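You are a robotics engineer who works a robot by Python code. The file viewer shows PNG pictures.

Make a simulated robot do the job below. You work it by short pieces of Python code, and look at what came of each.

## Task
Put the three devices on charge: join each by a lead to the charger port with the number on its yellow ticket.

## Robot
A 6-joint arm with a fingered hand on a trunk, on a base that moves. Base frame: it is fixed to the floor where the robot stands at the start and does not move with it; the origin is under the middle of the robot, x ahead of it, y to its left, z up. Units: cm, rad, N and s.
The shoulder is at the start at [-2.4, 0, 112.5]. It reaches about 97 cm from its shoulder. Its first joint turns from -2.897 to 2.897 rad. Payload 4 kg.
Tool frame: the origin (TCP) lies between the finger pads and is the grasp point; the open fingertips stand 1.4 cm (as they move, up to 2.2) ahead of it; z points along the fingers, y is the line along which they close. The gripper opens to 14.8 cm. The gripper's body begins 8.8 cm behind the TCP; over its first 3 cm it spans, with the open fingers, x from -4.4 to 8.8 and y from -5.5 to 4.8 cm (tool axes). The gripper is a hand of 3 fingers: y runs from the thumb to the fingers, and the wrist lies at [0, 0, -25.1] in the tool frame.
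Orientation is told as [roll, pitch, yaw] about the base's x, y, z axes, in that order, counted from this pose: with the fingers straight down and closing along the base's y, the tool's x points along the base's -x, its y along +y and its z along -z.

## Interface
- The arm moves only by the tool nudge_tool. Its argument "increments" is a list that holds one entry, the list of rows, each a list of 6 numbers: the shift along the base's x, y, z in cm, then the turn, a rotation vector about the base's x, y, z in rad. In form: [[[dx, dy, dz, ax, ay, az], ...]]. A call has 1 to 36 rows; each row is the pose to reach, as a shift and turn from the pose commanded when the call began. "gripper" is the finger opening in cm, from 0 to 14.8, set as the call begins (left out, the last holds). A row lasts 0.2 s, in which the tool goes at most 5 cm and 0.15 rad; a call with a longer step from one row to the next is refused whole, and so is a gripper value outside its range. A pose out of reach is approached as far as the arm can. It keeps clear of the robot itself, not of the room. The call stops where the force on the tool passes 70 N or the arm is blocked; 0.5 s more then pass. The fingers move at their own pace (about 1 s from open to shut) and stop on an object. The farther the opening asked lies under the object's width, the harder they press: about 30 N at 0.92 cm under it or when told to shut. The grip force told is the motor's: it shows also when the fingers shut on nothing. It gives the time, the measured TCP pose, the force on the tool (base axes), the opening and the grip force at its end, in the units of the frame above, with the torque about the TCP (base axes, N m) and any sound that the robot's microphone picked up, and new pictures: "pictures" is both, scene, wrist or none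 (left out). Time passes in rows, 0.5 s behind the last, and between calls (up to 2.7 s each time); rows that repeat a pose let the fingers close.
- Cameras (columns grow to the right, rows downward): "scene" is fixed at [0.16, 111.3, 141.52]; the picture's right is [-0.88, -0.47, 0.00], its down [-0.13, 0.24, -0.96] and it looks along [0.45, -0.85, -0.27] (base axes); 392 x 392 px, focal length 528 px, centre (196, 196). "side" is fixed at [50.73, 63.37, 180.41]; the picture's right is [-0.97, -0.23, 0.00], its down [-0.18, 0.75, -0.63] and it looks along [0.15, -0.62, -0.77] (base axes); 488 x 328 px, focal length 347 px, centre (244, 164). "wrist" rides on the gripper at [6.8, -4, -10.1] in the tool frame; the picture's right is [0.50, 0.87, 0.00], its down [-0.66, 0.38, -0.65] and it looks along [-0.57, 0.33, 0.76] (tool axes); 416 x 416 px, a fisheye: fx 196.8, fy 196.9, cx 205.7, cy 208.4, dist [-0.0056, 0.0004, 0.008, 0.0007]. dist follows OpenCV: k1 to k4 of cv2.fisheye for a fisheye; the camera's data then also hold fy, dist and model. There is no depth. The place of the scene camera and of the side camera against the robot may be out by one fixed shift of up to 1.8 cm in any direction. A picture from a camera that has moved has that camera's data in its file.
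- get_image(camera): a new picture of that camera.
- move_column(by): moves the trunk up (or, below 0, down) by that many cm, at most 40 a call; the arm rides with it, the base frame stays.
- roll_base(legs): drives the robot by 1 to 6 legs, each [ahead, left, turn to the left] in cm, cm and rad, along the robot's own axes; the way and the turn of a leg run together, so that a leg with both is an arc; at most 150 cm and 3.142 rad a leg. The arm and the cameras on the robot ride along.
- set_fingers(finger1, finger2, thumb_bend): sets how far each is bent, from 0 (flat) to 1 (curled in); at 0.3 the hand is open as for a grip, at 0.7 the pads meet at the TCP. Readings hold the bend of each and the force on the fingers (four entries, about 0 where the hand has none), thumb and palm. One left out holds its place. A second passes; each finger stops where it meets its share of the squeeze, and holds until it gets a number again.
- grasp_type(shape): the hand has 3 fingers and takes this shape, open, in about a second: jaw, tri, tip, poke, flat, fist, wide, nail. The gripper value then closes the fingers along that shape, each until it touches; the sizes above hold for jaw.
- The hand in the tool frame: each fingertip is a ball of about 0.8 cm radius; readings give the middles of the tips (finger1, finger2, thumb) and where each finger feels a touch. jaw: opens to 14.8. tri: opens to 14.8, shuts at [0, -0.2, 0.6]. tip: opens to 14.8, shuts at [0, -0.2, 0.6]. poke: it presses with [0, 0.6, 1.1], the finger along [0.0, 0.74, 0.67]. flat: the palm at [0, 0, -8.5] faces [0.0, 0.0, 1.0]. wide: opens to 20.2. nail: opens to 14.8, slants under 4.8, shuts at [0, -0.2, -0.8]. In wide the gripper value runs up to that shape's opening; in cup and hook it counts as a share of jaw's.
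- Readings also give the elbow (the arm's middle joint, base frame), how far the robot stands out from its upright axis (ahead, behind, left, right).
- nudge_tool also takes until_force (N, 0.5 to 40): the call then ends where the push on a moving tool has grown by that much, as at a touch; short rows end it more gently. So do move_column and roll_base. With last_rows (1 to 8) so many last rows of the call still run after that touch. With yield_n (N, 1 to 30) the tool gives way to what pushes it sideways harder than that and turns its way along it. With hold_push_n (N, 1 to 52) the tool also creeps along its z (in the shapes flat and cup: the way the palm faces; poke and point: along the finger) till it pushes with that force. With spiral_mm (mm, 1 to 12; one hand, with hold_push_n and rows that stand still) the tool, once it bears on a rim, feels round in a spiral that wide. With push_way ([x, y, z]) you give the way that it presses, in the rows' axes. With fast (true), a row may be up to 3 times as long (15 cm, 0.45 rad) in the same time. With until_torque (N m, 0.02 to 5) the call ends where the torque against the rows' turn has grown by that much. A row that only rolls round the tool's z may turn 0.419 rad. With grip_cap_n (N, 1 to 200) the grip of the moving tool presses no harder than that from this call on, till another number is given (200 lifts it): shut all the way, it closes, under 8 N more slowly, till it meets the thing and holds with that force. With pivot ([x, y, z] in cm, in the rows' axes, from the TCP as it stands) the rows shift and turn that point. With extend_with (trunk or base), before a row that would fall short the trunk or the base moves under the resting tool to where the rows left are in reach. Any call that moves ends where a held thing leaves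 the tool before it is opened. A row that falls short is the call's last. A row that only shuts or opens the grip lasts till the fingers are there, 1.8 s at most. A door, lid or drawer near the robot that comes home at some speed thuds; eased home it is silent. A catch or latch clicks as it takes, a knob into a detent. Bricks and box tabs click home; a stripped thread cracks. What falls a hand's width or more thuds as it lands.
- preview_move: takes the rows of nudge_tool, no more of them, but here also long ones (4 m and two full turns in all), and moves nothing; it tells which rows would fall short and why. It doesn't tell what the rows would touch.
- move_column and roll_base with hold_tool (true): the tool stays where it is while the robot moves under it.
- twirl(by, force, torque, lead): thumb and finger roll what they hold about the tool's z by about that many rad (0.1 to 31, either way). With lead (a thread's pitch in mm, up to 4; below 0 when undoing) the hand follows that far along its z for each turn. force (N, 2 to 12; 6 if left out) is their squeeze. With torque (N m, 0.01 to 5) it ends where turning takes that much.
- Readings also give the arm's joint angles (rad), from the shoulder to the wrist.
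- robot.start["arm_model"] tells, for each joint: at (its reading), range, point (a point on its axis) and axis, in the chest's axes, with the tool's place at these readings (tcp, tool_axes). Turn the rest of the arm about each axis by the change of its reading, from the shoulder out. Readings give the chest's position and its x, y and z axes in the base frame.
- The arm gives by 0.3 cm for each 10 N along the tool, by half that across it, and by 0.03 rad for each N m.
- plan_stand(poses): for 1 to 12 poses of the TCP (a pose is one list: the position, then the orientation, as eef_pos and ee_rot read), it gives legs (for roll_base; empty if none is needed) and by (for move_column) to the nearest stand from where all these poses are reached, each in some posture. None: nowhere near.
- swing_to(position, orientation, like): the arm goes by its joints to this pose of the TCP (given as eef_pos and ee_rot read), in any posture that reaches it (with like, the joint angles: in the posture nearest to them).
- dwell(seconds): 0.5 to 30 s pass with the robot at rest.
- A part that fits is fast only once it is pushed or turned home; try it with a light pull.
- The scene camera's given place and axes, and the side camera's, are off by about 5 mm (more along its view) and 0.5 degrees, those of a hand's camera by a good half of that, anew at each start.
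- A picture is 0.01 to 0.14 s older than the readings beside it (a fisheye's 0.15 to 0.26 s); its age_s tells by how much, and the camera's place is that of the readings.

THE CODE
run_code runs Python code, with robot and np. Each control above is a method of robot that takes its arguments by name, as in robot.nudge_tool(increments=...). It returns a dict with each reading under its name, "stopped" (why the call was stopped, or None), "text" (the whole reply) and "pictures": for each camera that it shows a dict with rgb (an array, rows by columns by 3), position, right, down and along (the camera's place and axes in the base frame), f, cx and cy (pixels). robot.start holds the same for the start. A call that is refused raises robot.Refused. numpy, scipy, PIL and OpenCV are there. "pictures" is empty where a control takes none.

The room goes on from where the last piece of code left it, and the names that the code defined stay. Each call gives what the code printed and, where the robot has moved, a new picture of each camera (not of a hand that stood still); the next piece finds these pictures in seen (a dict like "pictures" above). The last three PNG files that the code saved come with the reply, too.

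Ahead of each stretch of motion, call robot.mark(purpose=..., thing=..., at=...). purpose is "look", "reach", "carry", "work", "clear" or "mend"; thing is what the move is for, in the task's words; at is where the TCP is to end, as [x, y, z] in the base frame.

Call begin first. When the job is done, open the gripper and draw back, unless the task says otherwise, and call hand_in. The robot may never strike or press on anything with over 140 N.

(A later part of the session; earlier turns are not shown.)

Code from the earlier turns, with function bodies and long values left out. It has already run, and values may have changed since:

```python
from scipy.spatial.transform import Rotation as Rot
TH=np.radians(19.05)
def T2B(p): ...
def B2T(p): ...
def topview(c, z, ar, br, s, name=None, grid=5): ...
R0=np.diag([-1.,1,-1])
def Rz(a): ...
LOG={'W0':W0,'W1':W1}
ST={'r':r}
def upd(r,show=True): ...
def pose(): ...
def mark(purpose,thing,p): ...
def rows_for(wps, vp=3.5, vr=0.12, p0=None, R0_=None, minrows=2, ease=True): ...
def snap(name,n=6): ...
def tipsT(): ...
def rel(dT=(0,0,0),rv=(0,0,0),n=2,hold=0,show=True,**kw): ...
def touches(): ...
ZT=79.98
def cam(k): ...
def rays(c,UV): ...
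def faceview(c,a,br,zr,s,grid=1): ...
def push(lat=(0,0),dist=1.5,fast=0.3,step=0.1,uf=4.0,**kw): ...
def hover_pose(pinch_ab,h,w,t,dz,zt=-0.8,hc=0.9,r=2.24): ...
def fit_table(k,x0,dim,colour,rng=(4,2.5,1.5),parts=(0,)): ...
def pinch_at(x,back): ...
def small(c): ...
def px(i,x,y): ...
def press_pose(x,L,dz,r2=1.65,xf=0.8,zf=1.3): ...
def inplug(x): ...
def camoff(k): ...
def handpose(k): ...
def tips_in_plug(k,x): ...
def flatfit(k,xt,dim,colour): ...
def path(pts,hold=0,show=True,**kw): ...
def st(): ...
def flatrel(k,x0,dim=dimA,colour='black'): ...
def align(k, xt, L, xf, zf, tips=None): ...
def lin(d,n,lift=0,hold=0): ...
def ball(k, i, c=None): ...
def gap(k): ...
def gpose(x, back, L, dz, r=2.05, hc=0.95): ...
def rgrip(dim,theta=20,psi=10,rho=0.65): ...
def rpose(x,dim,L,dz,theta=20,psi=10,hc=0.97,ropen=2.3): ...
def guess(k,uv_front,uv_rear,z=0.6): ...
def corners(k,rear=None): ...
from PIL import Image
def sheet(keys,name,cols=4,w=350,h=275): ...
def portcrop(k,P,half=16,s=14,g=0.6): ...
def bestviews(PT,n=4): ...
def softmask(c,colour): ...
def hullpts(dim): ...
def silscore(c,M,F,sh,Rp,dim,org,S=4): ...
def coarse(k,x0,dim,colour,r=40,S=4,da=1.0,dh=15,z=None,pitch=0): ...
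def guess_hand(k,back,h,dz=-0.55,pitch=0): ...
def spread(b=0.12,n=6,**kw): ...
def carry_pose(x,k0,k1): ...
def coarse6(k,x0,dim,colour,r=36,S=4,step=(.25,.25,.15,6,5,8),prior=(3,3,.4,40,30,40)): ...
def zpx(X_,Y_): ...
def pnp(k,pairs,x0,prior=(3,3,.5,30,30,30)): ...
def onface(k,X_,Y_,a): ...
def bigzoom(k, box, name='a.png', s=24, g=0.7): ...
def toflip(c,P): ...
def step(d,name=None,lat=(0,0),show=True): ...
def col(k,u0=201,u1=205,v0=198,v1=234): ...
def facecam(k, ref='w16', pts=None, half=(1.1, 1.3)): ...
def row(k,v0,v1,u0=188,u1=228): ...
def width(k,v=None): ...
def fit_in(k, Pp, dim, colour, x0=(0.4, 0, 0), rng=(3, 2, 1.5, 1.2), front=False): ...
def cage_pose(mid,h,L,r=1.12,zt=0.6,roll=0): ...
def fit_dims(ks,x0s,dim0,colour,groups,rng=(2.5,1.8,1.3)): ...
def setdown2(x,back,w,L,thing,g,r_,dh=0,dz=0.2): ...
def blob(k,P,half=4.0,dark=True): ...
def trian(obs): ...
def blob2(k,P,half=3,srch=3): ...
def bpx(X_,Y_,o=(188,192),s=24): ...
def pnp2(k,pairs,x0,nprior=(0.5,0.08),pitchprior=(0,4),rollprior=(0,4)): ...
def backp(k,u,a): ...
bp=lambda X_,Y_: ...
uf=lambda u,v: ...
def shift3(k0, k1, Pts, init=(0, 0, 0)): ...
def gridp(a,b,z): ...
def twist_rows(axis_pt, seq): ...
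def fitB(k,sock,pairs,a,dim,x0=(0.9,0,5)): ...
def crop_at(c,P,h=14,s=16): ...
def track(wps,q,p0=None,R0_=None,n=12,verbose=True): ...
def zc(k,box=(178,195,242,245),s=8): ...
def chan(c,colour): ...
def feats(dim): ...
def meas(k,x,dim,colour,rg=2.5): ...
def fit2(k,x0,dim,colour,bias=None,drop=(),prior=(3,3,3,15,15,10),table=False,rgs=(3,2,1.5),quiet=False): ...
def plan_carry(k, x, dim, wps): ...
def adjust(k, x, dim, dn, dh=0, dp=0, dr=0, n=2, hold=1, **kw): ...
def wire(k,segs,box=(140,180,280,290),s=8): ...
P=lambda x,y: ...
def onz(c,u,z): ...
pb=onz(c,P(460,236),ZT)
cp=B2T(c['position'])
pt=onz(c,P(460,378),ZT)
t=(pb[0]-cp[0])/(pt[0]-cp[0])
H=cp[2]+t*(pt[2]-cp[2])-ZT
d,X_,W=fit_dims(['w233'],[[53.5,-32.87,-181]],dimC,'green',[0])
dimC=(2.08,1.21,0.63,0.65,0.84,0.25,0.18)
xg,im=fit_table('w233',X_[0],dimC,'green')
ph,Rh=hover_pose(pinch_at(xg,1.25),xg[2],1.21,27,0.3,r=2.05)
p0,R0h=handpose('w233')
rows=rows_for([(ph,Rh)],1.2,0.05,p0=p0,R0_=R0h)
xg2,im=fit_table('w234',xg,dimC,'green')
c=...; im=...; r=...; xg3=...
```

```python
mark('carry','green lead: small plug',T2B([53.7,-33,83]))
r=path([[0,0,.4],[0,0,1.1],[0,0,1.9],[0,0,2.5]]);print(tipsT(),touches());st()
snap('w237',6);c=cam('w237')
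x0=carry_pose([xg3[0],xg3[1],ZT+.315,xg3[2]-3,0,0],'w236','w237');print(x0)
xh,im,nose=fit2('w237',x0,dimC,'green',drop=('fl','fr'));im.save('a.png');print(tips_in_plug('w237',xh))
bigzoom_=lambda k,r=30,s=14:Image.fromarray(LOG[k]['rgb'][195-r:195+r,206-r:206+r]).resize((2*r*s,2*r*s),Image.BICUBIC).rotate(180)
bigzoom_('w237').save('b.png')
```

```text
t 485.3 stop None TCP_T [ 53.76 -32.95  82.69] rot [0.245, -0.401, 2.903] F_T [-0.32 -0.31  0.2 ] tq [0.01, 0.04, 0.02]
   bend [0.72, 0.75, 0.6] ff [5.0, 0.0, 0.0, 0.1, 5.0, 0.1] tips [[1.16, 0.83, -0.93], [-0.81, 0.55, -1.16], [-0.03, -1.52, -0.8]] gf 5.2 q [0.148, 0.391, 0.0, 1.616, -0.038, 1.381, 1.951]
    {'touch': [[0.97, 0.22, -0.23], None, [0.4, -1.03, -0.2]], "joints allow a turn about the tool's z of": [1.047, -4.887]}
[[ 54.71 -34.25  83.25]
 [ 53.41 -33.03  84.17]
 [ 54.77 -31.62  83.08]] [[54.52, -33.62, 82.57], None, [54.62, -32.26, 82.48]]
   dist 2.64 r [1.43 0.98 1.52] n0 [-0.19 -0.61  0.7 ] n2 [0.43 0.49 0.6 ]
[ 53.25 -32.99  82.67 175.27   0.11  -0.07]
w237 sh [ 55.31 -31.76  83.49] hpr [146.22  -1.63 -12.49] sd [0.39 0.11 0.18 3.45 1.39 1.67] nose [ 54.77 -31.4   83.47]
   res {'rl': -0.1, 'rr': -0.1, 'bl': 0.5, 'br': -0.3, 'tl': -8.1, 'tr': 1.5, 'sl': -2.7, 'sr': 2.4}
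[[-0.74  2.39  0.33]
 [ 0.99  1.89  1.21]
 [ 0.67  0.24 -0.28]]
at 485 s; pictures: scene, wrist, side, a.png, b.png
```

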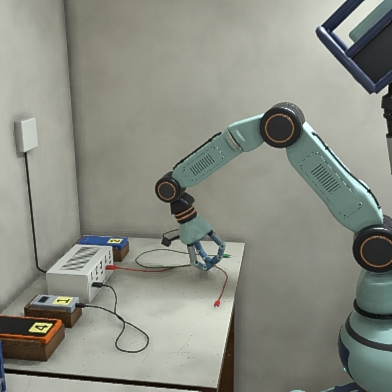

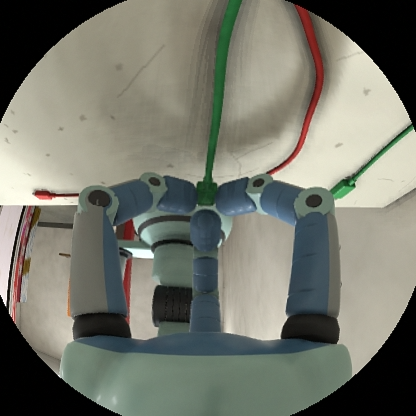

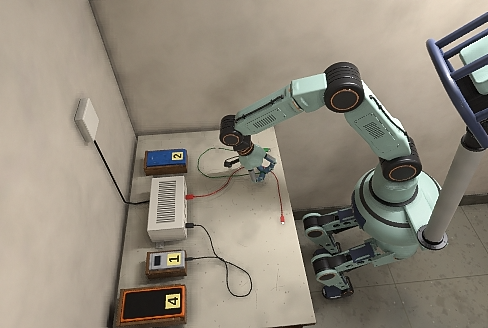

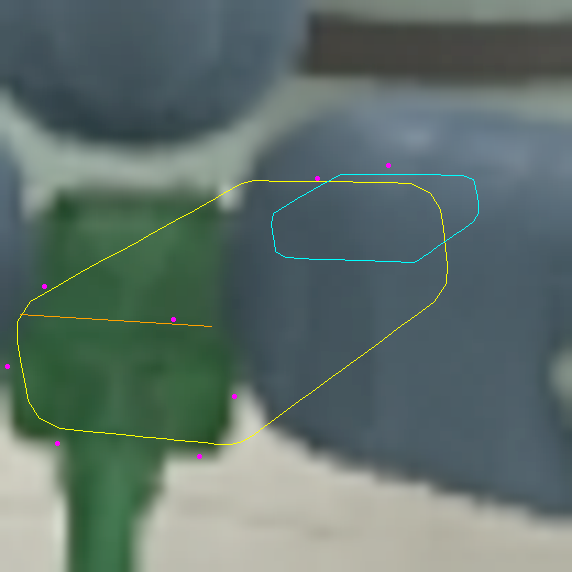

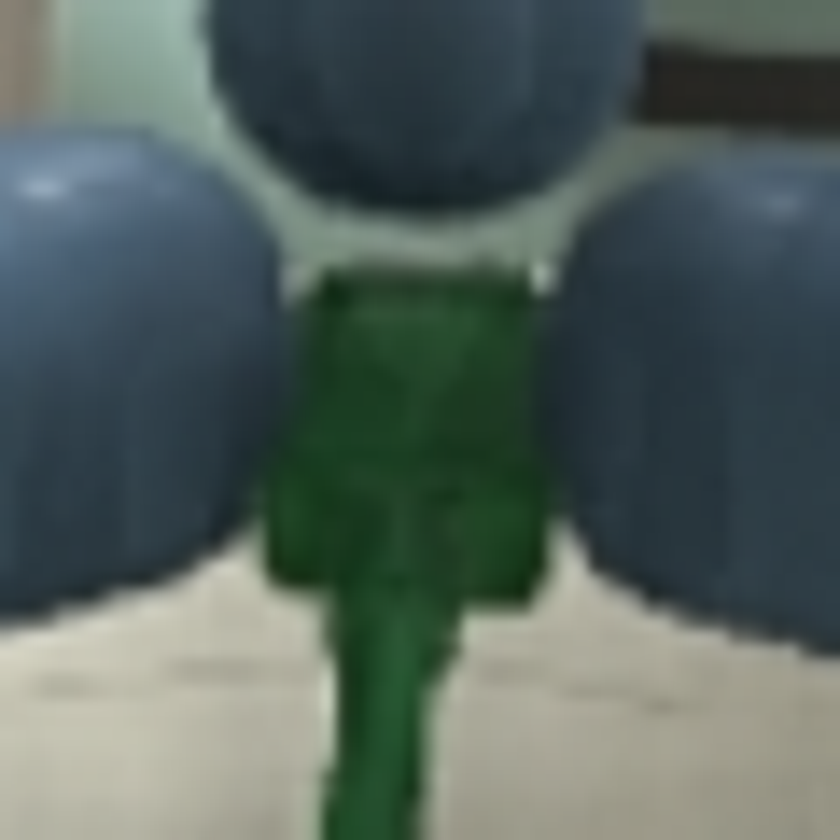

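```python
xh,im,nose=fit2('w237',x0,dimC,'green',drop=('fl','fr','tl','tr'),prior=(.3,.3,.3,5,5,5));print(tips_in_plug('w237',xh))
r=rel((0,0,0.3),n=4,grip_cap_n=8);print(tipsT(),touches());st()
snap('w238',6)
xh2,im,nose=fit2('w238',carry_pose(xh,'w237','w238'),dimC,'green',drop=('fl','fr','tl','tr'),prior=(.3,.3,.3,5,5,5));im.save('a.png');print(tips_in_plug('w238',xh2))
bigzoom_('w238').save('b.png')
```

```text
w237 sh [ 53.07 -32.72  82.37] hpr [174.62  -2.09   3.02] sd [0.17 0.15 0.07 4.25 0.99 2.59] nose [ 52.42 -32.66  82.35]
   res {'rl': -0.3, 'rr': -0.3, 'bl': -0.3, 'br': 0.2, 'sl': -0.2, 'sr': 0.2}
[[-1.69  1.34  0.81]
 [-0.32  0.29  1.83]
 [-1.5  -1.29  0.78]]
t 486.3 stop None TCP_T [ 53.68 -33.03  82.94] rot [0.246, -0.403, 2.902] F_T [ 1.37  0.59 -0.1 ] tq [0.01, 0.03, -0.02]
   bend [0.71, 0.76, 0.6] ff [7.7, 0.0, 0.0, 0.1, 7.7, 0.0] tips [[1.25, 0.91, -0.71], [-0.6, 0.46, -1.3], [-0.03, -1.52, -0.8]] gf 7.6 q [0.15, 0.387, 0.0, 1.614, -0.04, 1.388, 1.95]
    {'touch': [[1.09, 0.05, -0.05], None, [0.54, -1.03, -0.13]], "joints allow a turn about the tool's z of": [1.047, -4.887]}
[[ 54.56 -34.44  83.29]
 [ 53.6  -33.13  84.44]
 [ 54.69 -31.7   83.33]] [[54.52, -33.62, 82.57], None, [54.61, -32.41, 82.61]]
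   dist 2.75 r [1.55 0.76 1.52] n0 [-0.16 -0.86  0.66] n2 [0.57 0.49 0.67]
w238 sh [ 53.01 -32.91  82.53] hpr [175.41  -2.89  -5.25] sd [0.16 0.14 0.08 4.03 1.15 2.69] nose [ 52.36 -32.85  82.5 ]
   res {'rl': 0.0, 'rr': 0.0, 'bl': -0.2, 'br': 0.2, 'sl': -1.5, 'sr': 1.3}
[[-1.59  1.37  0.84]
 [-0.59  0.03  1.92]
 [-1.51 -1.37  0.62]]
at 486 s; pictures: scene, wrist, side, a.png, b.png
```

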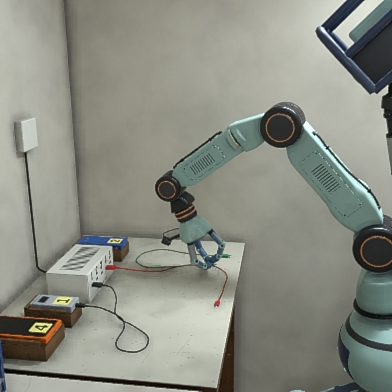

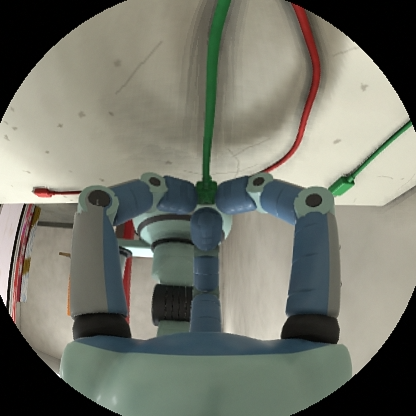

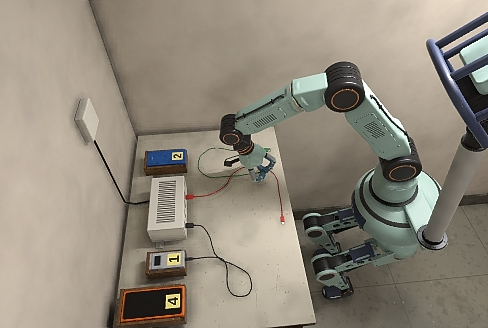

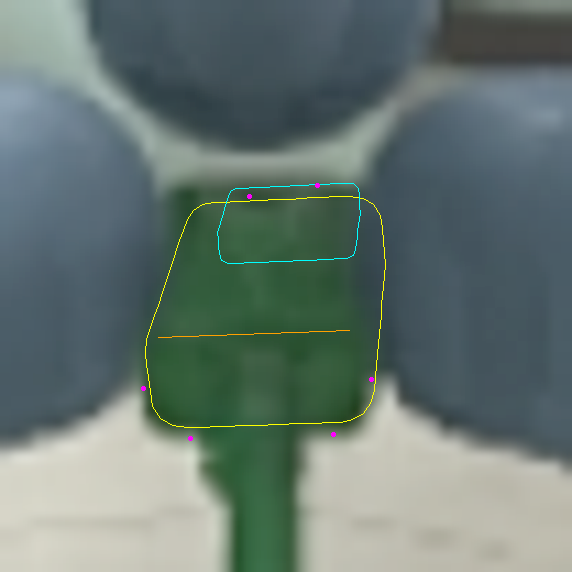

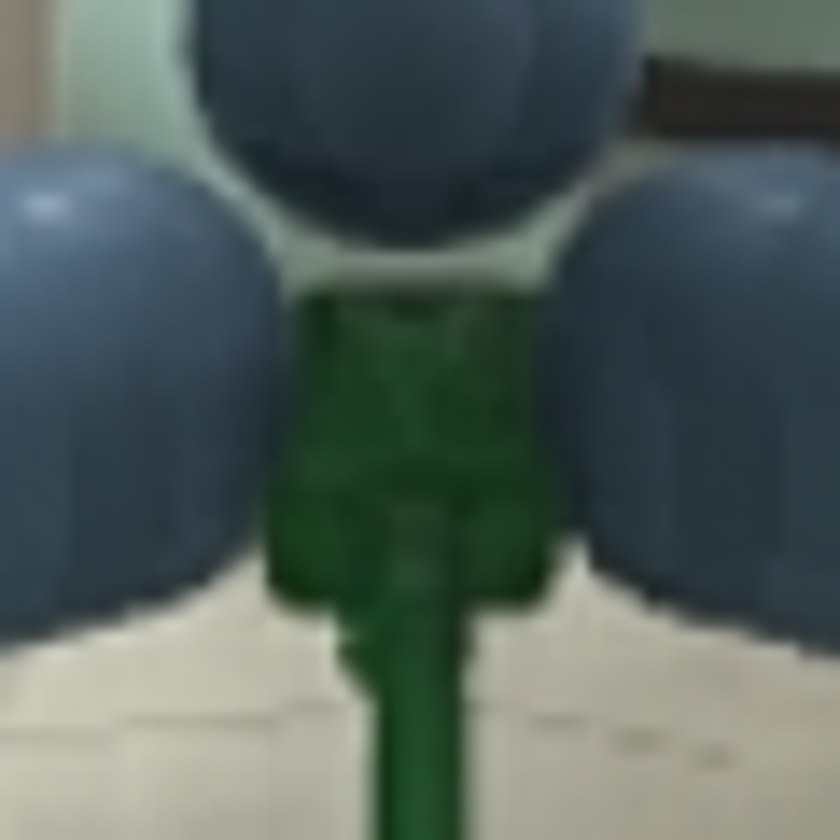

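```python
r=upd(robot.set_fingers(finger2=0.3));print(tipsT(),touches());st()
snap('w239',6)
xh3,im,nose=fit2('w239',carry_pose(np.r_[xh2[:3],179.5,0,0],'w238','w239'),dimC,'green',drop=('tl','tr'),prior=(.3,.3,.3,5,5,5));im.save('a.png');print(tips_in_plug('w239',xh3))
bigzoom_('w239').save('b.png')
```

```text
t 487.4 stop None TCP_T [ 53.68 -33.03  82.94] rot [0.246, -0.403, 2.902] F_T [-0.23 -0.35 -0.1 ] tq [0.04, 0.0, 0.01]
   bend [0.71, 0.69, 0.6] ff [8.0, 0.1, 0.1, 0.0, 7.8, 0.0] tips [[1.25, 0.91, -0.71], [-1.56, 1.03, -0.54], [-0.03, -1.52, -0.8]] gf 7.2 q [0.15, 0.387, 0.0, 1.614, -0.04, 1.388, 1.95]
    {'mean force': [-0.07, 0.05, -0.01], 'touch': [[1.12, 0.1, -0.11], None, [0.54, -0.98, -0.09]]}
[[ 54.56 -34.44  83.29]
 [ 52.26 -33.15  84.26]
 [ 54.69 -31.7   83.33]] [[54.55, -33.67, 82.62], None, [54.57, -32.45, 82.59]]
   dist 2.75 r [1.55 1.87 1.52] n0 [-0.13 -0.81  0.6 ] n2 [0.57 0.54 0.71]
w239 sh [ 52.91 -33.06  82.52] hpr [179.68  -0.61  -3.92] sd [0.15 0.06 0.06 1.62 0.96 2.06] nose [ 52.26 -33.06  82.52]
   res {'rl': 0.2, 'rr': 0.1, 'bl': 0.5, 'br': -0.4, 'sl': 0.6, 'sr': -0.6, 'fl': -1.5, 'fr': -1.2}
[[-1.55  1.34  0.86]
 [ 0.75 -0.01  1.77]
 [-1.67 -1.4   0.71]]
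at 487 s; pictures: scene, wrist, side, a.png, b.png
```

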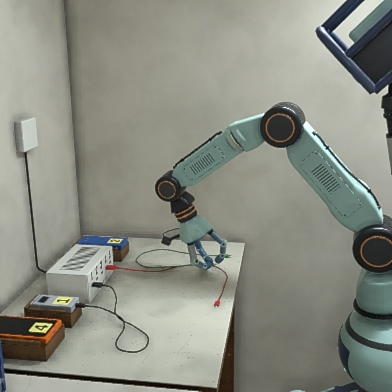

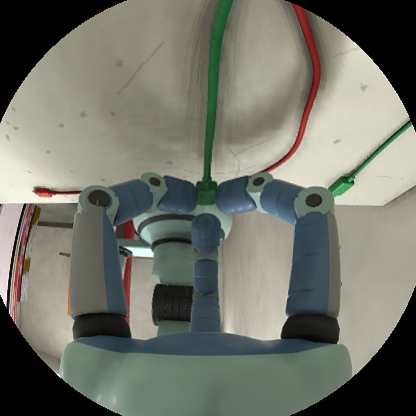

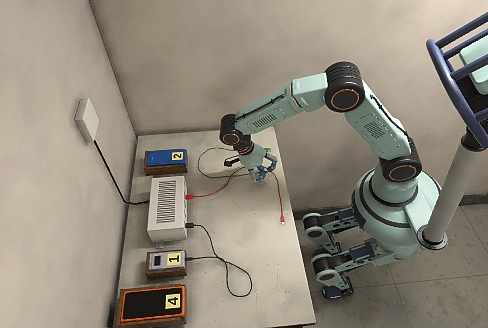

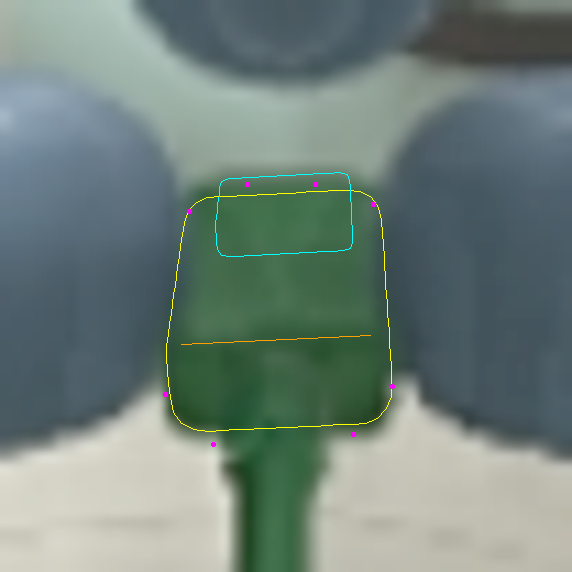

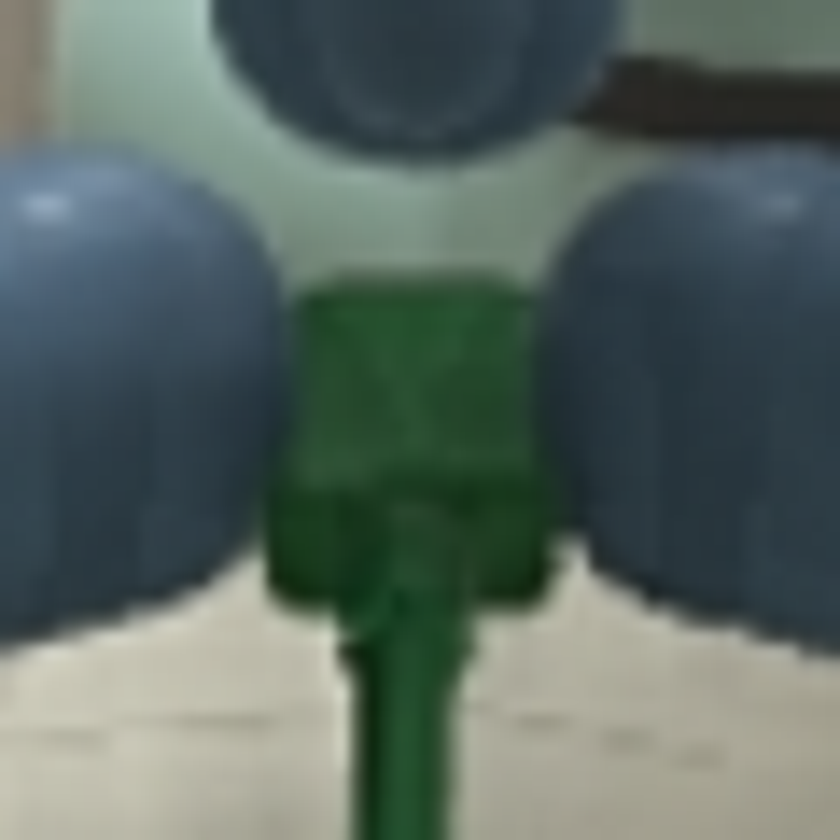

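```python
xh3[5]=-2
wps,p0,R0h=plan_carry('w239',xh3,dimC,[((52,-35.5,84.2),-145,0,0),((54.5,-39.5,85),-100,0,0),((62,-42,85.3),-52,0,0),((71,-42.2,85),-18,0,0),((78.0,-42,84.3),-3,0,0)])
out=track(wps,np.array(ST['r']['joint angles']))
rows=rows_for(wps,2.6,0.115,p0=p0,R0_=R0h);print(len(rows))
mark('carry','green lead: small plug to device 2',wps[-1][0])
r=upd(robot.nudge_tool(increments=[rows]));print(tipsT(),touches());st()
snap('w240',8);c=cam('w240')
xh4,im,nose=fit2('w240',carry_pose(xh3,'w239','w240'),dimC,'green',drop=('tl','tr'),prior=(.3,.3,.3,5,5,5));im.save('a.png');print(tips_in_plug('w240',xh4))
faceview(c,81.7,(-47,-37),(80.5,87),100).save('b.png')
```

```text
[ 53.1 -34.7  84.6] [ 0.04  0.29  1.74 -0.32  1.28  1.59] err 0.00 min|q5| 1.28 max step 0.03
[ 54.7 -38.2  85.4] [ 0.03  0.14  1.96 -0.59  0.95  1.05] err 0.00 min|q5| 0.95 max step 0.05
[ 61.2 -41.   85.7] [ 0.18  0.1   2.02 -0.56  0.48  0.14] err 0.00 min|q5| 0.48 max step 0.11
[ 69.8 -41.8  85.4] [ 0.3   0.25  1.8   0.21  0.42 -1.19] err 0.00 min|q5| 0.38 max step 0.12
[ 76.7 -42.   84.7] [ 0.32  0.43  1.51  0.41  0.57 -1.59] err 0.00 min|q5| 0.43 max step 0.04
30
t 493.9 stop None TCP_T [ 76.72 -41.98  84.85] rot [0.29, -0.394, -0.306] F_T [ 0.54  0.66 -0.2 ] tq [-0.01, 0.0, -0.01]
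   bend [0.71, 0.67, 0.6] ff [7.9, 0.1, 0.1, 0.0, 7.9, 0.0] tips [[1.25, 0.91, -0.71], [-1.8, 1.14, -0.41], [-0.05, -1.36, -0.83]] gf 7.9 q [0.323, 0.428, 0.0, 1.503, 0.412, 0.576, -1.595]
    {'touch': [[1.07, 0.11, -0.05], None, [0.47, -0.92, -0.06]], "joints allow a turn about the tool's z of": [4.538, -1.396]}
[[ 75.9  -40.54  85.24]
 [ 78.41 -42.02  86.2 ]
 [ 75.71 -43.15  85.24]] [[75.96, -41.3, 84.51], None, [75.9, -42.49, 84.48]]
   dist 2.62 r [1.55 2.13 1.36] n0 [-0.18 -0.8   0.66] n2 [0.52 0.44 0.77]
w240 sh [ 77.2  -41.89  84.6 ] hpr [-3.23  8.1  -0.72] sd [0.15 0.05 0.06 1.51 1.16 1.9 ] nose [ 77.84 -41.92  84.69]
   res {'rl': 0.4, 'rr': 0.3, 'bl': 0.2, 'br': -0.0, 'sl': 0.2, 'sr': 0.0, 'fl': -1.3, 'fr': -1.1}
[[-1.35  1.34  0.85]
 [ 1.35 -0.01  1.43]
 [-1.39 -1.28  0.83]]
at 494 s; pictures: scene, wrist, side, a.png, b.png
```

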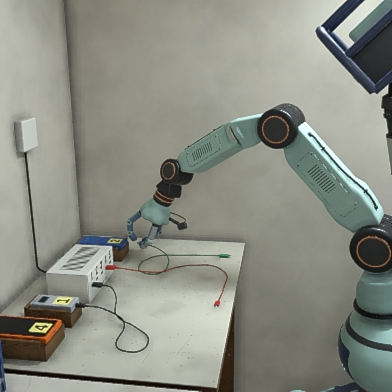

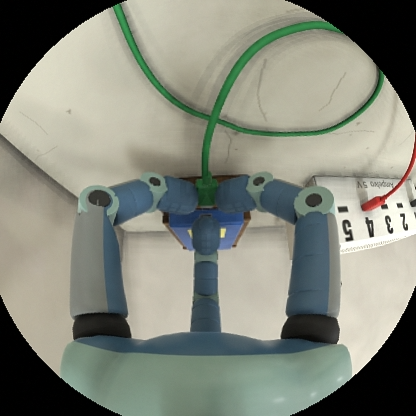

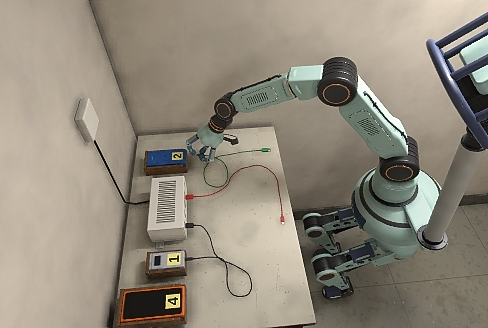

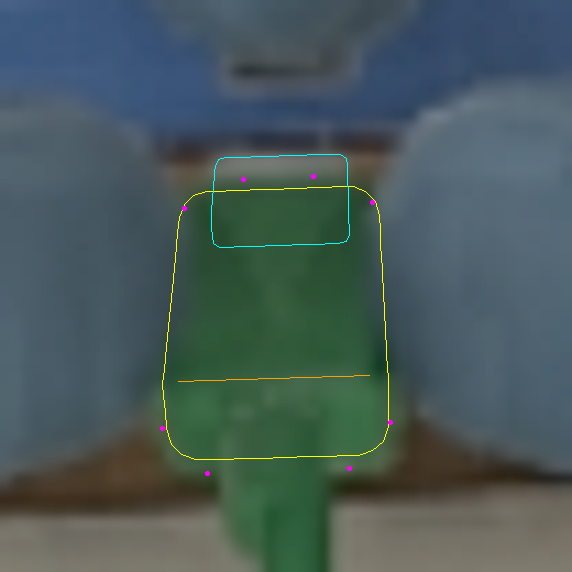

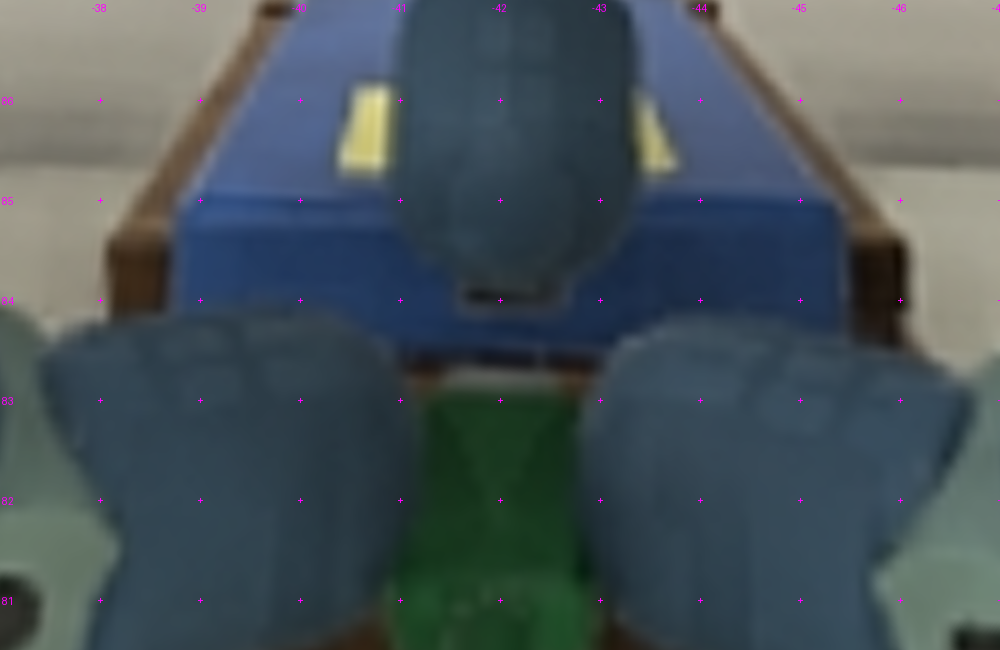

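```python
for i in range(5):
    r=upd(robot.set_fingers(finger2=0.15),show=False);st()
    t=np.array(r['fingertips'])
    if np.hypot(*t[1,:2])>7.4 or r['stopped']:break
print(r['stopped'],r['finger forces'],tipsT())
snap('w241',8);c=cam('w241')
xh5,im,nose=fit2('w241',carry_pose(xh4,'w240','w241'),dimC,'green',drop=(),prior=(.3,.3,.3,5,5,5));im.save('a.png');print(tips_in_plug('w241',xh5))
faceview(c,81.7,(-47,-37),(80.5,87),100).save('b.png')
```

```text
dist 2.69 r [1.55 3.66 1.48] n0 [-0.19 -0.84  0.64] n2 [0.49 0.58 0.7 ]
   dist 2.69 r [1.55 5.71 1.48] n0 [-0.19 -0.79  0.55] n2 [0.53 0.54 0.6 ]
   dist 2.62 r [1.56 6.63 1.49] n0 [-0.2  -0.55  0.54] n2 [0.49 0.6  0.77]
   dist 2.62 r [1.56 7.39 1.49] n0 [-0.23 -0.69  0.54] n2 [0.56 0.56 0.73]
   dist 2.59 r [1.61 8.   1.36] n0 [-0.17 -0.6   0.55] n2 [0.56 0.53 0.67]
None [7.8, 0.0, 0.0, 0.1, 7.6, 0.0] [[ 75.73 -40.58  85.04]
 [ 83.98 -42.48  88.17]
 [ 75.74 -43.17  85.19]]
w241 sh [ 76.92 -41.81  84.68] hpr [-2.27  2.25 -4.26] sd [0.18 0.08 0.07 2.18 0.98 3.29] nose [ 77.57 -41.84  84.7 ]
   res {'rl': -0.5, 'rr': -0.5, 'bl': 5.5, 'br': 5.8, 'tl': -3.5, 'tr': -0.9, 'sl': -0.1, 'sr': 0.5, 'fl': -1.6, 'fr': -3.0}
[[-1.34  1.27  0.58]
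 [ 7.1  -0.5   3.27]
 [-1.21 -1.31  0.53]]
at 499 s; pictures: scene, wrist, side, a.png, b.png
```

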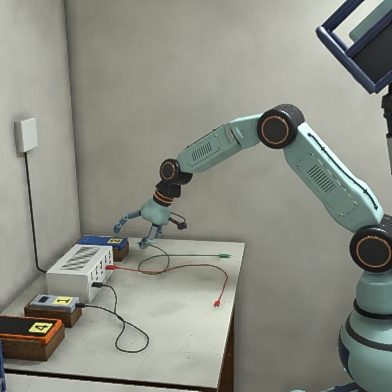

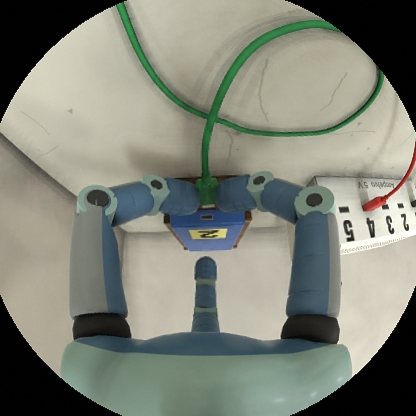

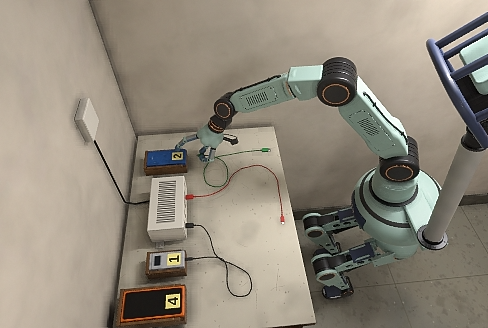

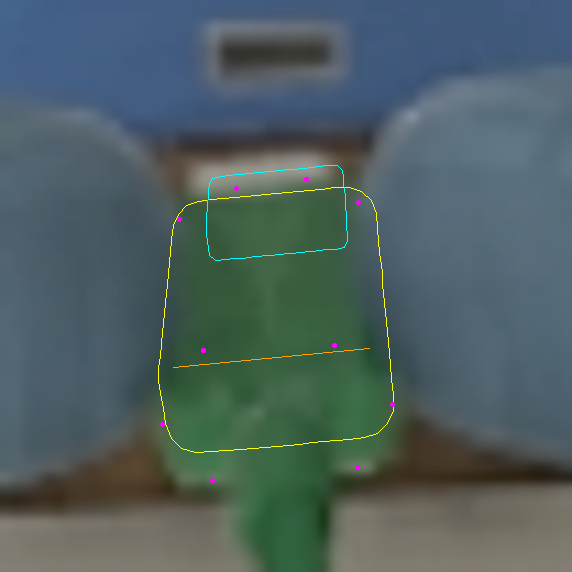

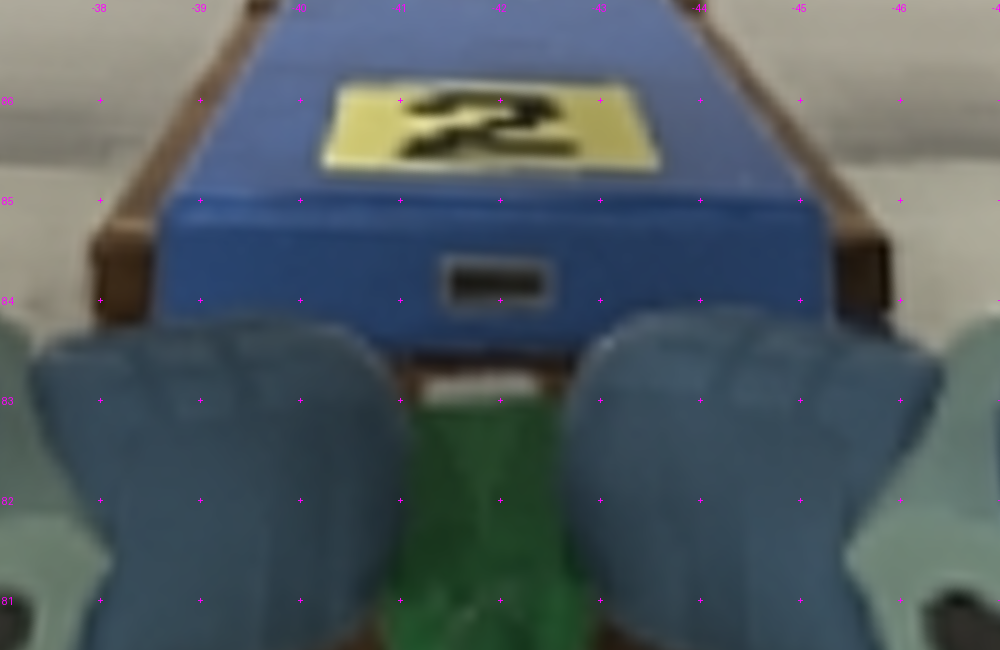

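```python
for k,x in (('w233',xg),('w234',xg2)):
    fit2(k,[x[0],x[1],ZT+.315,x[2],0,0],dimC,'green',drop=('tl','tr'),prior=(.3,.3,.3,5,5,5))
xh5,im,nose=fit2('w241',carry_pose(xh4,'w240','w241'),dimC,'green',drop=('tl','tr'),prior=(.3,.3,.3,5,5,5));print(tips_in_plug('w241',xh5))
W=Image.new('RGB',(1150,600));W.paste(im,(0,0));W.paste(bigzoom_('w241',24,12),(574,0));W.save('a.png')
topview(c,85.0,(80,98),(-48,-36),55,grid=2).save('b.png')
p,R=handpose('w241');print(Rot.from_matrix(Rz(-TH)@R@R0.T@Rz(np.radians(30))).as_euler('ZYX',degrees=True))
```

```text
w233 sh [ 53.31 -32.87  80.14] hpr [-178.77   -3.54   -1.29] sd [0.15 0.04 0.09 1.06 1.09 2.02] nose [ 52.66 -32.88  80.1 ]
   res {'rl': -0.0, 'rr': -0.0, 'bl': 0.1, 'br': -0.2, 'sl': 0.2, 'sr': -0.3, 'fl': -0.5, 'fr': -0.5}
w234 sh [ 53.02 -33.11  80.08] hpr [-178.41   -1.1    -0.54] sd [0.16 0.03 0.08 0.9  1.   1.74] nose [ 52.37 -33.13  80.06]
   res {'rl': -0.4, 'rr': -0.4, 'bl': -0.1, 'br': 0.0, 'sl': -0.2, 'sr': 0.1, 'fl': 0.0, 'fr': -0.0}
w241 sh [ 77.14 -41.79  84.6 ] hpr [-1.38  7.07 -3.46] sd [0.15 0.08 0.06 2.35 1.13 2.13] nose [ 77.78 -41.81  84.68]
   res {'rl': 0.4, 'rr': 0.4, 'bl': -0.0, 'br': 0.0, 'sl': -0.3, 'sr': 0.3, 'fl': -1.8, 'fr': -2.6}
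[[-1.48  1.26  0.77]
 [ 7.14 -0.55  2.76]
 [-1.38 -1.33  0.75]]
[ -3.72 -27.32   2.21]
at 499 s; pictures: a.png, b.png
```

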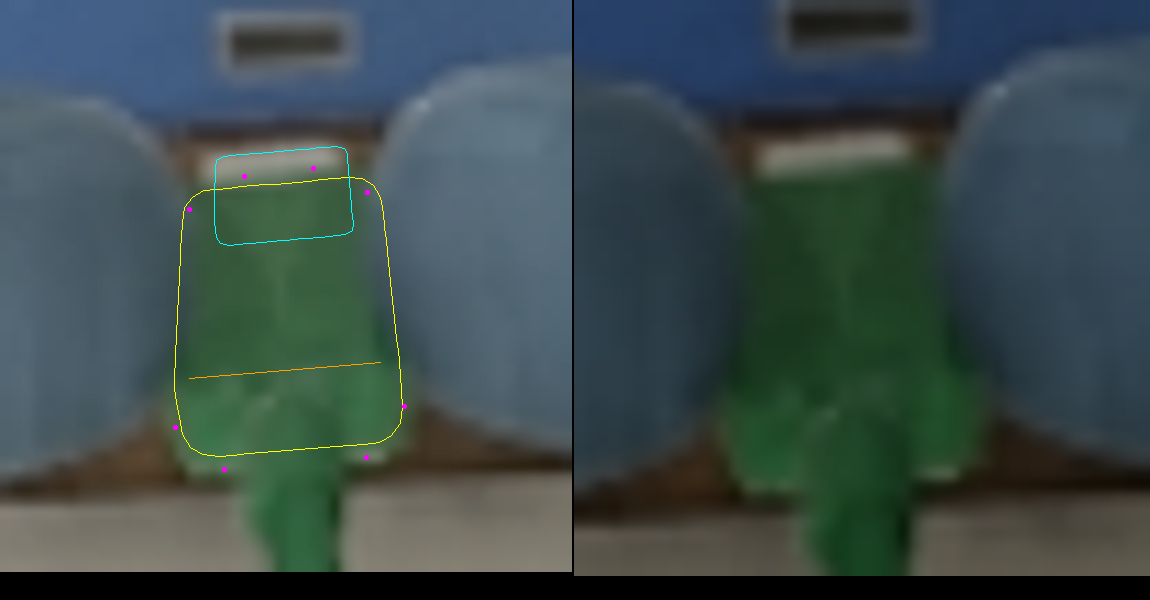

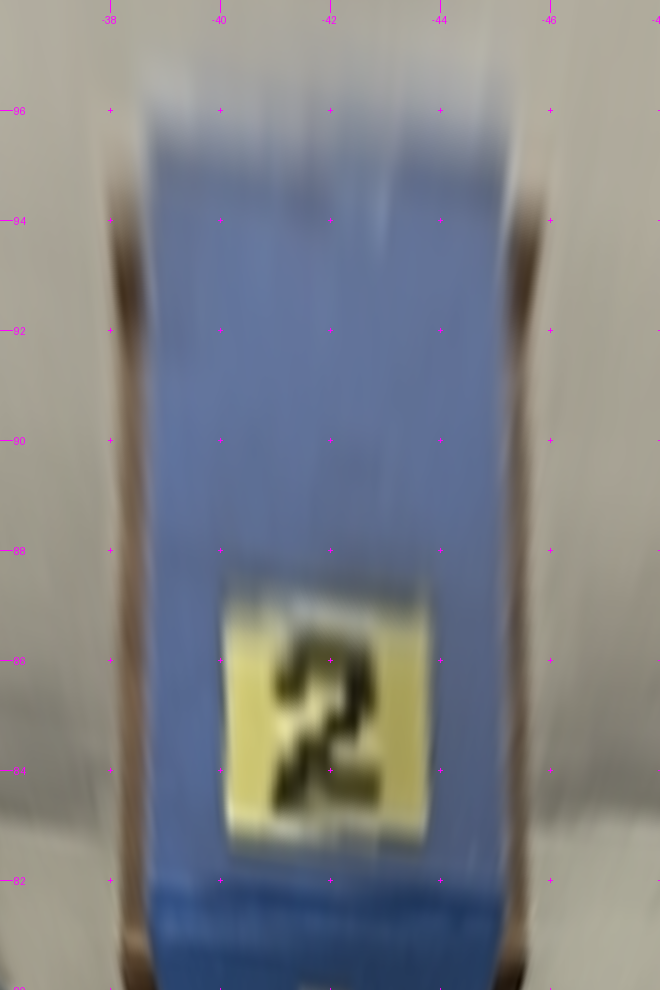

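```python
xx_=xh5.copy();xx_[1]+=0.05;xx_[2]+=0.02;xx_[4]=8.5
wps,p0,R0h=plan_carry('w241',xx_,dimC,[((80.8,-41.97,84.2),0,0,0)])
rows=rows_for(wps,1.0,0.04,p0=p0,R0_=R0h);print(len(rows))
mark('carry','green lead: small plug to device 2',wps[-1][0])
r=upd(robot.nudge_tool(increments=[rows]));print(tipsT(),touches());st()
snap('w242',8);c=cam('w242')
xh6,im,nose=fit2('w242',carry_pose(xx_,'w241','w242'),dimC,'green',drop=('tl','tr'),prior=(.3,.3,.3,5,5,5));im.save('a.png');print(tips_in_plug('w242',xh6))
faceview(c,81.7,(-44.5,-39.5),(81.5,85.5),200,grid=.5).save('b.png');cp=B2T(c['position']);print(cp,(cp[2]-84.3)/(81.7-cp[0]))
```

```text
7
t 500.8 stop None TCP_T [ 79.91 -42.19  84.62] rot [0.25, -0.237, -0.265] F_T [-0.63  0.01 -0.4 ] tq [0.01, 0.0, 0.01]
   bend [0.71, 0.31, 0.97] ff [7.7, 0.1, 0.0, 0.1, 7.7, 0.0] tips [[1.43, 0.75, -0.65], [-7.07, 4.04, 0.28], [0.03, -1.24, -0.93]] gf 7.6 q [0.319, 0.604, 0.0, 1.141, 0.307, 0.911, -1.466]
    {'touch': [[1.18, 0.1, -0.1], None, [0.5, -0.93, -0.06]], "joints allow a turn about the tool's z of": [4.363, -1.396]}
[[ 78.92 -40.83  85.08]
 [ 87.69 -42.67  86.99]
 [ 78.96 -43.28  85.19]] [[78.97, -41.47, 84.46], None, [79.02, -42.7, 84.34]]
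   dist 2.45 r [1.61 8.14 1.24] n0 [-0.25 -0.65  0.55] n2 [0.47 0.31 0.87]
w242 sh [ 80.38 -42.11  84.25] hpr [ 0.82 -1.19 -1.24] sd [0.14 0.1  0.08 2.72 1.15 2.44] nose [ 81.03 -42.1   84.24]
   res {'rl': 0.5, 'rr': 0.5, 'bl': -0.1, 'br': 0.1, 'sl': -0.3, 'sr': 0.3, 'fl': -2.6, 'fr': -3.0}
[[-1.42  1.25  0.79]
 [ 7.28 -0.75  2.86]
 [-1.41 -1.19  0.85]]
[ 69.1  -42.56  91.2 ] 0.5475785145598744
at 501 s; pictures: scene, wrist, side, a.png, b.png
```

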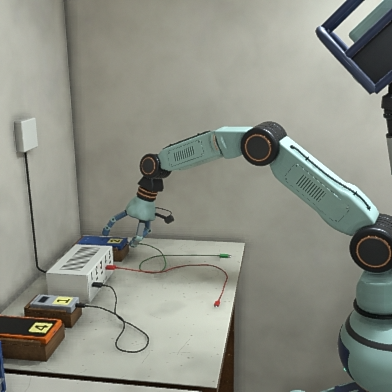

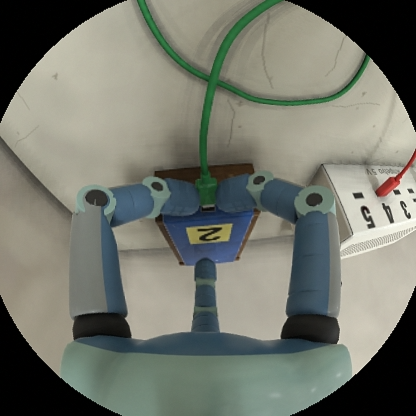

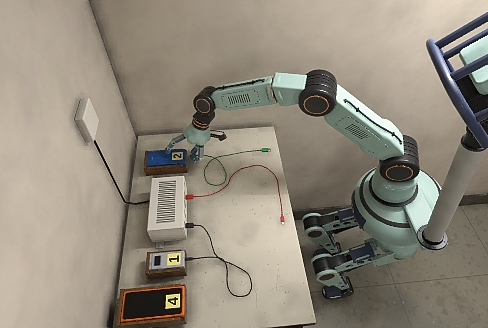

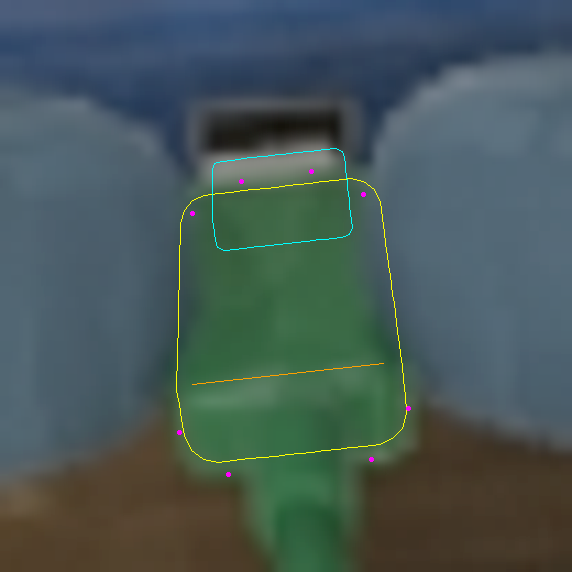

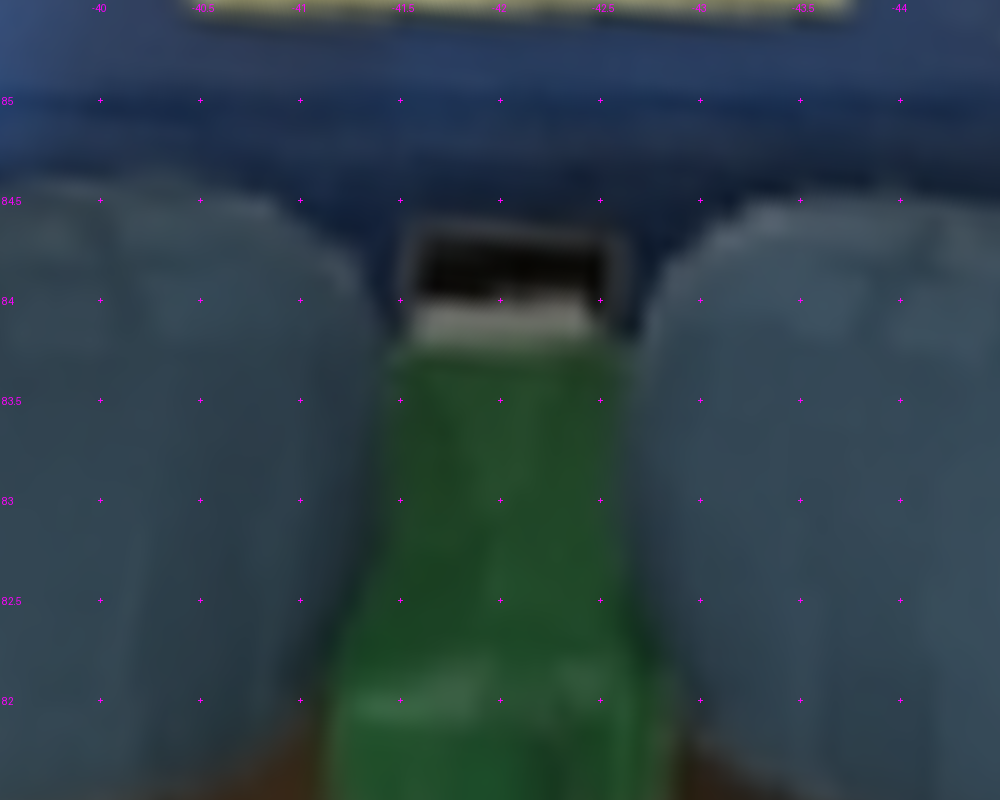

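```python
mark('work','green lead: small plug into device 2',T2B([81.3,-42.2,84.5]))
r=adjust('w242',xh6,dimC,(0.45,-0.02,-0.1),dh=-0.5,dp=0,dr=2,n=3,hold=0);st()
snap('w243',8);c=cam('w243')
xh7,im,nose=fit2('w243',carry_pose(xh6,'w242','w243'),dimC,'green',drop=('tl','tr'),prior=(.3,.3,.3,5,5,5));print(tips_in_plug('w243',xh7))
faceview(c,81.7,(-44.5,-39.5),(81.5,85.5),200,grid=.5).save('b.png')
```

```text
t 501.6 stop None TCP_T [ 80.23 -42.08  84.35] rot [0.27, -0.215, -0.28] F_T [ 0.06 -0.13 -0.2 ] tq [0.0, -0.02, 0.01]
   bend [0.71, 0.31, 0.97] ff [7.7, 0.0, 0.1, 0.1, 7.6, 0.1] tips [[1.43, 0.75, -0.65], [-7.07, 4.04, 0.28], [0.03, -1.24, -0.93]] gf 7.3 q [0.326, 0.63, 0.0, 1.096, 0.332, 0.946, -1.463]
    {'touch': [[1.16, 0.09, -0.16], None, [0.49, -0.9, -0.09]], "joints allow a turn about the tool's z of": [4.363, -1.396]}
   dist 2.45 r [1.61 8.14 1.24] n0 [-0.27 -0.66  0.49] n2 [0.46 0.34 0.84]
w243 sh [ 80.6  -41.96  84.16] hpr [ 0.16 -1.72  0.84] sd [0.14 0.09 0.08 2.57 1.15 2.39] nose [ 81.25 -41.96  84.14]
   res {'rl': 0.4, 'rr': 0.5, 'bl': -0.2, 'br': 0.2, 'sl': -0.4, 'sr': 0.4, 'fl': -2.3, 'fr': -3.1}
[[-1.37  1.27  0.74]
 [ 7.33 -0.71  2.84]
 [-1.36 -1.18  0.82]]
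at 502 s; pictures: scene, wrist, side, b.png
```

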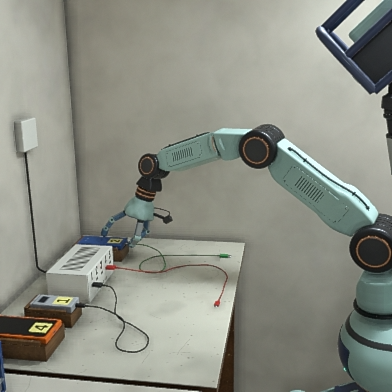

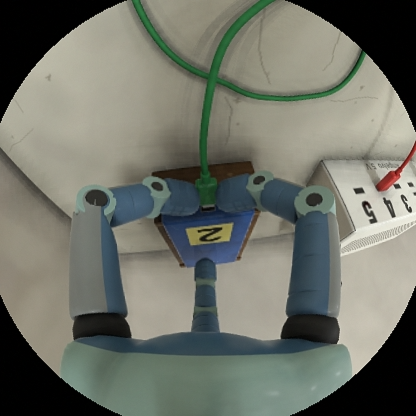

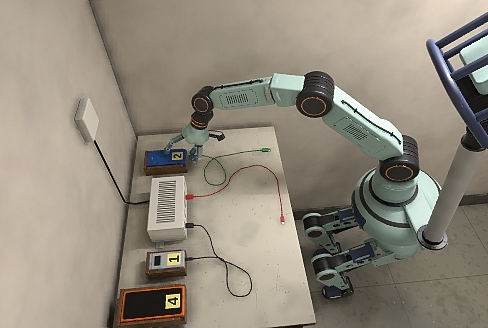

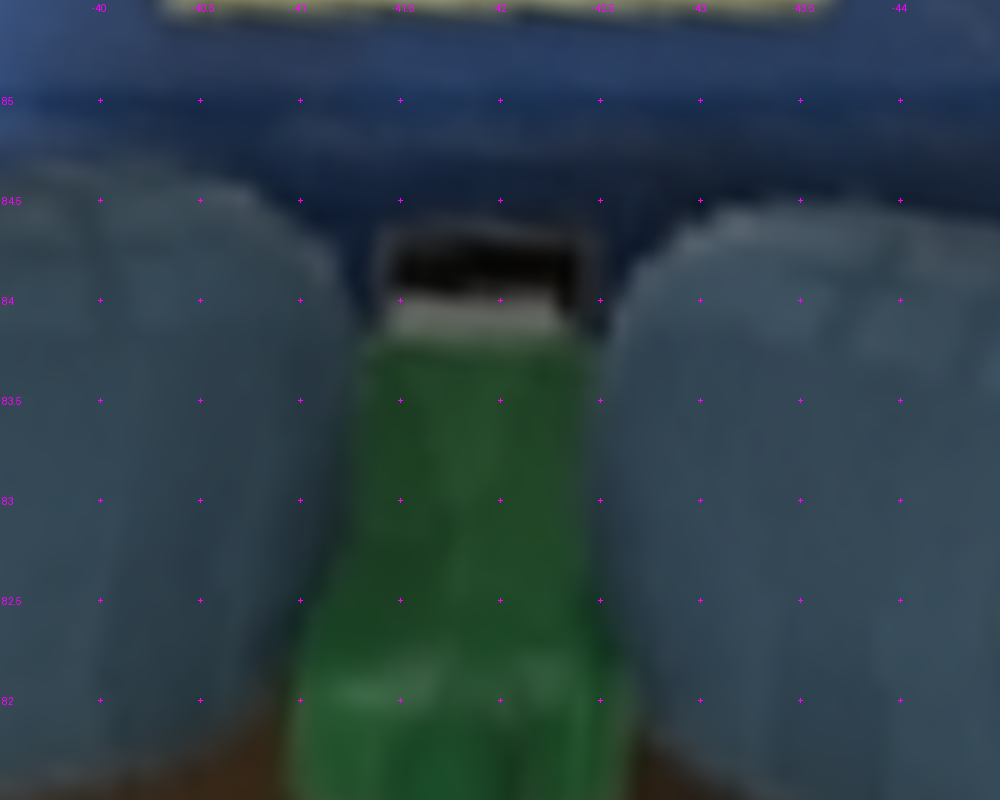

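```python
r=push(lat=(-0.04,0.0),dist=1.4,fast=0.2,step=0.1,uf=3.0);st()
snap('w244',8);c=cam('w244')
xh8,im,nose=fit2('w244',carry_pose(xh7,'w243','w244'),dimC,'green',drop=('tl','tr'),prior=(.3,.3,.3,5,5,5));print(tips_in_plug('w244',xh8))
faceview(c,81.7,(-44.5,-39.5),(81.5,85.5),200,grid=.5).save('b.png')
```

```text
t 504.0 stop stopped in row 9: the force on the tool changed by as much as was asked; the commanded pose now lies on the row's line, as far along as the tool got TCP_T [ 80.93 -42.32  84.46] rot [0.272, -0.215, -0.28] F_T [-0.48 -0.47 -0.8 ] tq [0.02, 0.0, -0.03]
   bend [0.71, 0.31, 0.98] ff [7.8, 0.1, 0.0, 0.0, 7.7, 0.1] tips [[1.49, 0.65, -0.71], [-7.07, 4.04, 0.28], [0.01, -1.38, -0.84]] gf 7.7 q [0.325, 0.649, 0.0, 1.059, 0.326, 0.96, -1.454]
    {'touch': [[1.34, 0.04, -0.06], None, [0.56, -1.0, -0.15]], "joints allow a turn about the tool's z of": [4.363, -1.571], 'stopped in row 9': "the force on the tool changed by as much as was asked; the commanded pose now lies on the row's line, as far along as the tool got"}
[[ 79.84 -41.02  84.98]
 [ 88.72 -42.95  86.77]
 [ 79.95 -43.54  84.89]] [[79.86, -41.54, 84.24], None, [79.93, -42.84, 84.22]]
   dist 2.52 r [1.63 8.14 1.38] n0 [-0.15 -0.61  0.65] n2 [0.55 0.38 0.69]
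w244 sh [ 81.21 -41.97  83.95] hpr [ 3.14 -1.32 -1.89] sd [0.14 0.11 0.08 3.06 1.14 2.72] nose [ 81.86 -41.94  83.94]
   res {'rl': 0.3, 'rr': 0.3, 'bl': 0.3, 'br': -0.2, 'sl': 0.3, 'sr': -0.2, 'fl': -3.1, 'fr': -2.9}
[[-1.37  1.25  0.94]
 [ 7.35 -1.21  2.86]
 [-1.39 -1.26  0.76]]
at 504 s; pictures: scene, wrist, side, b.png
```

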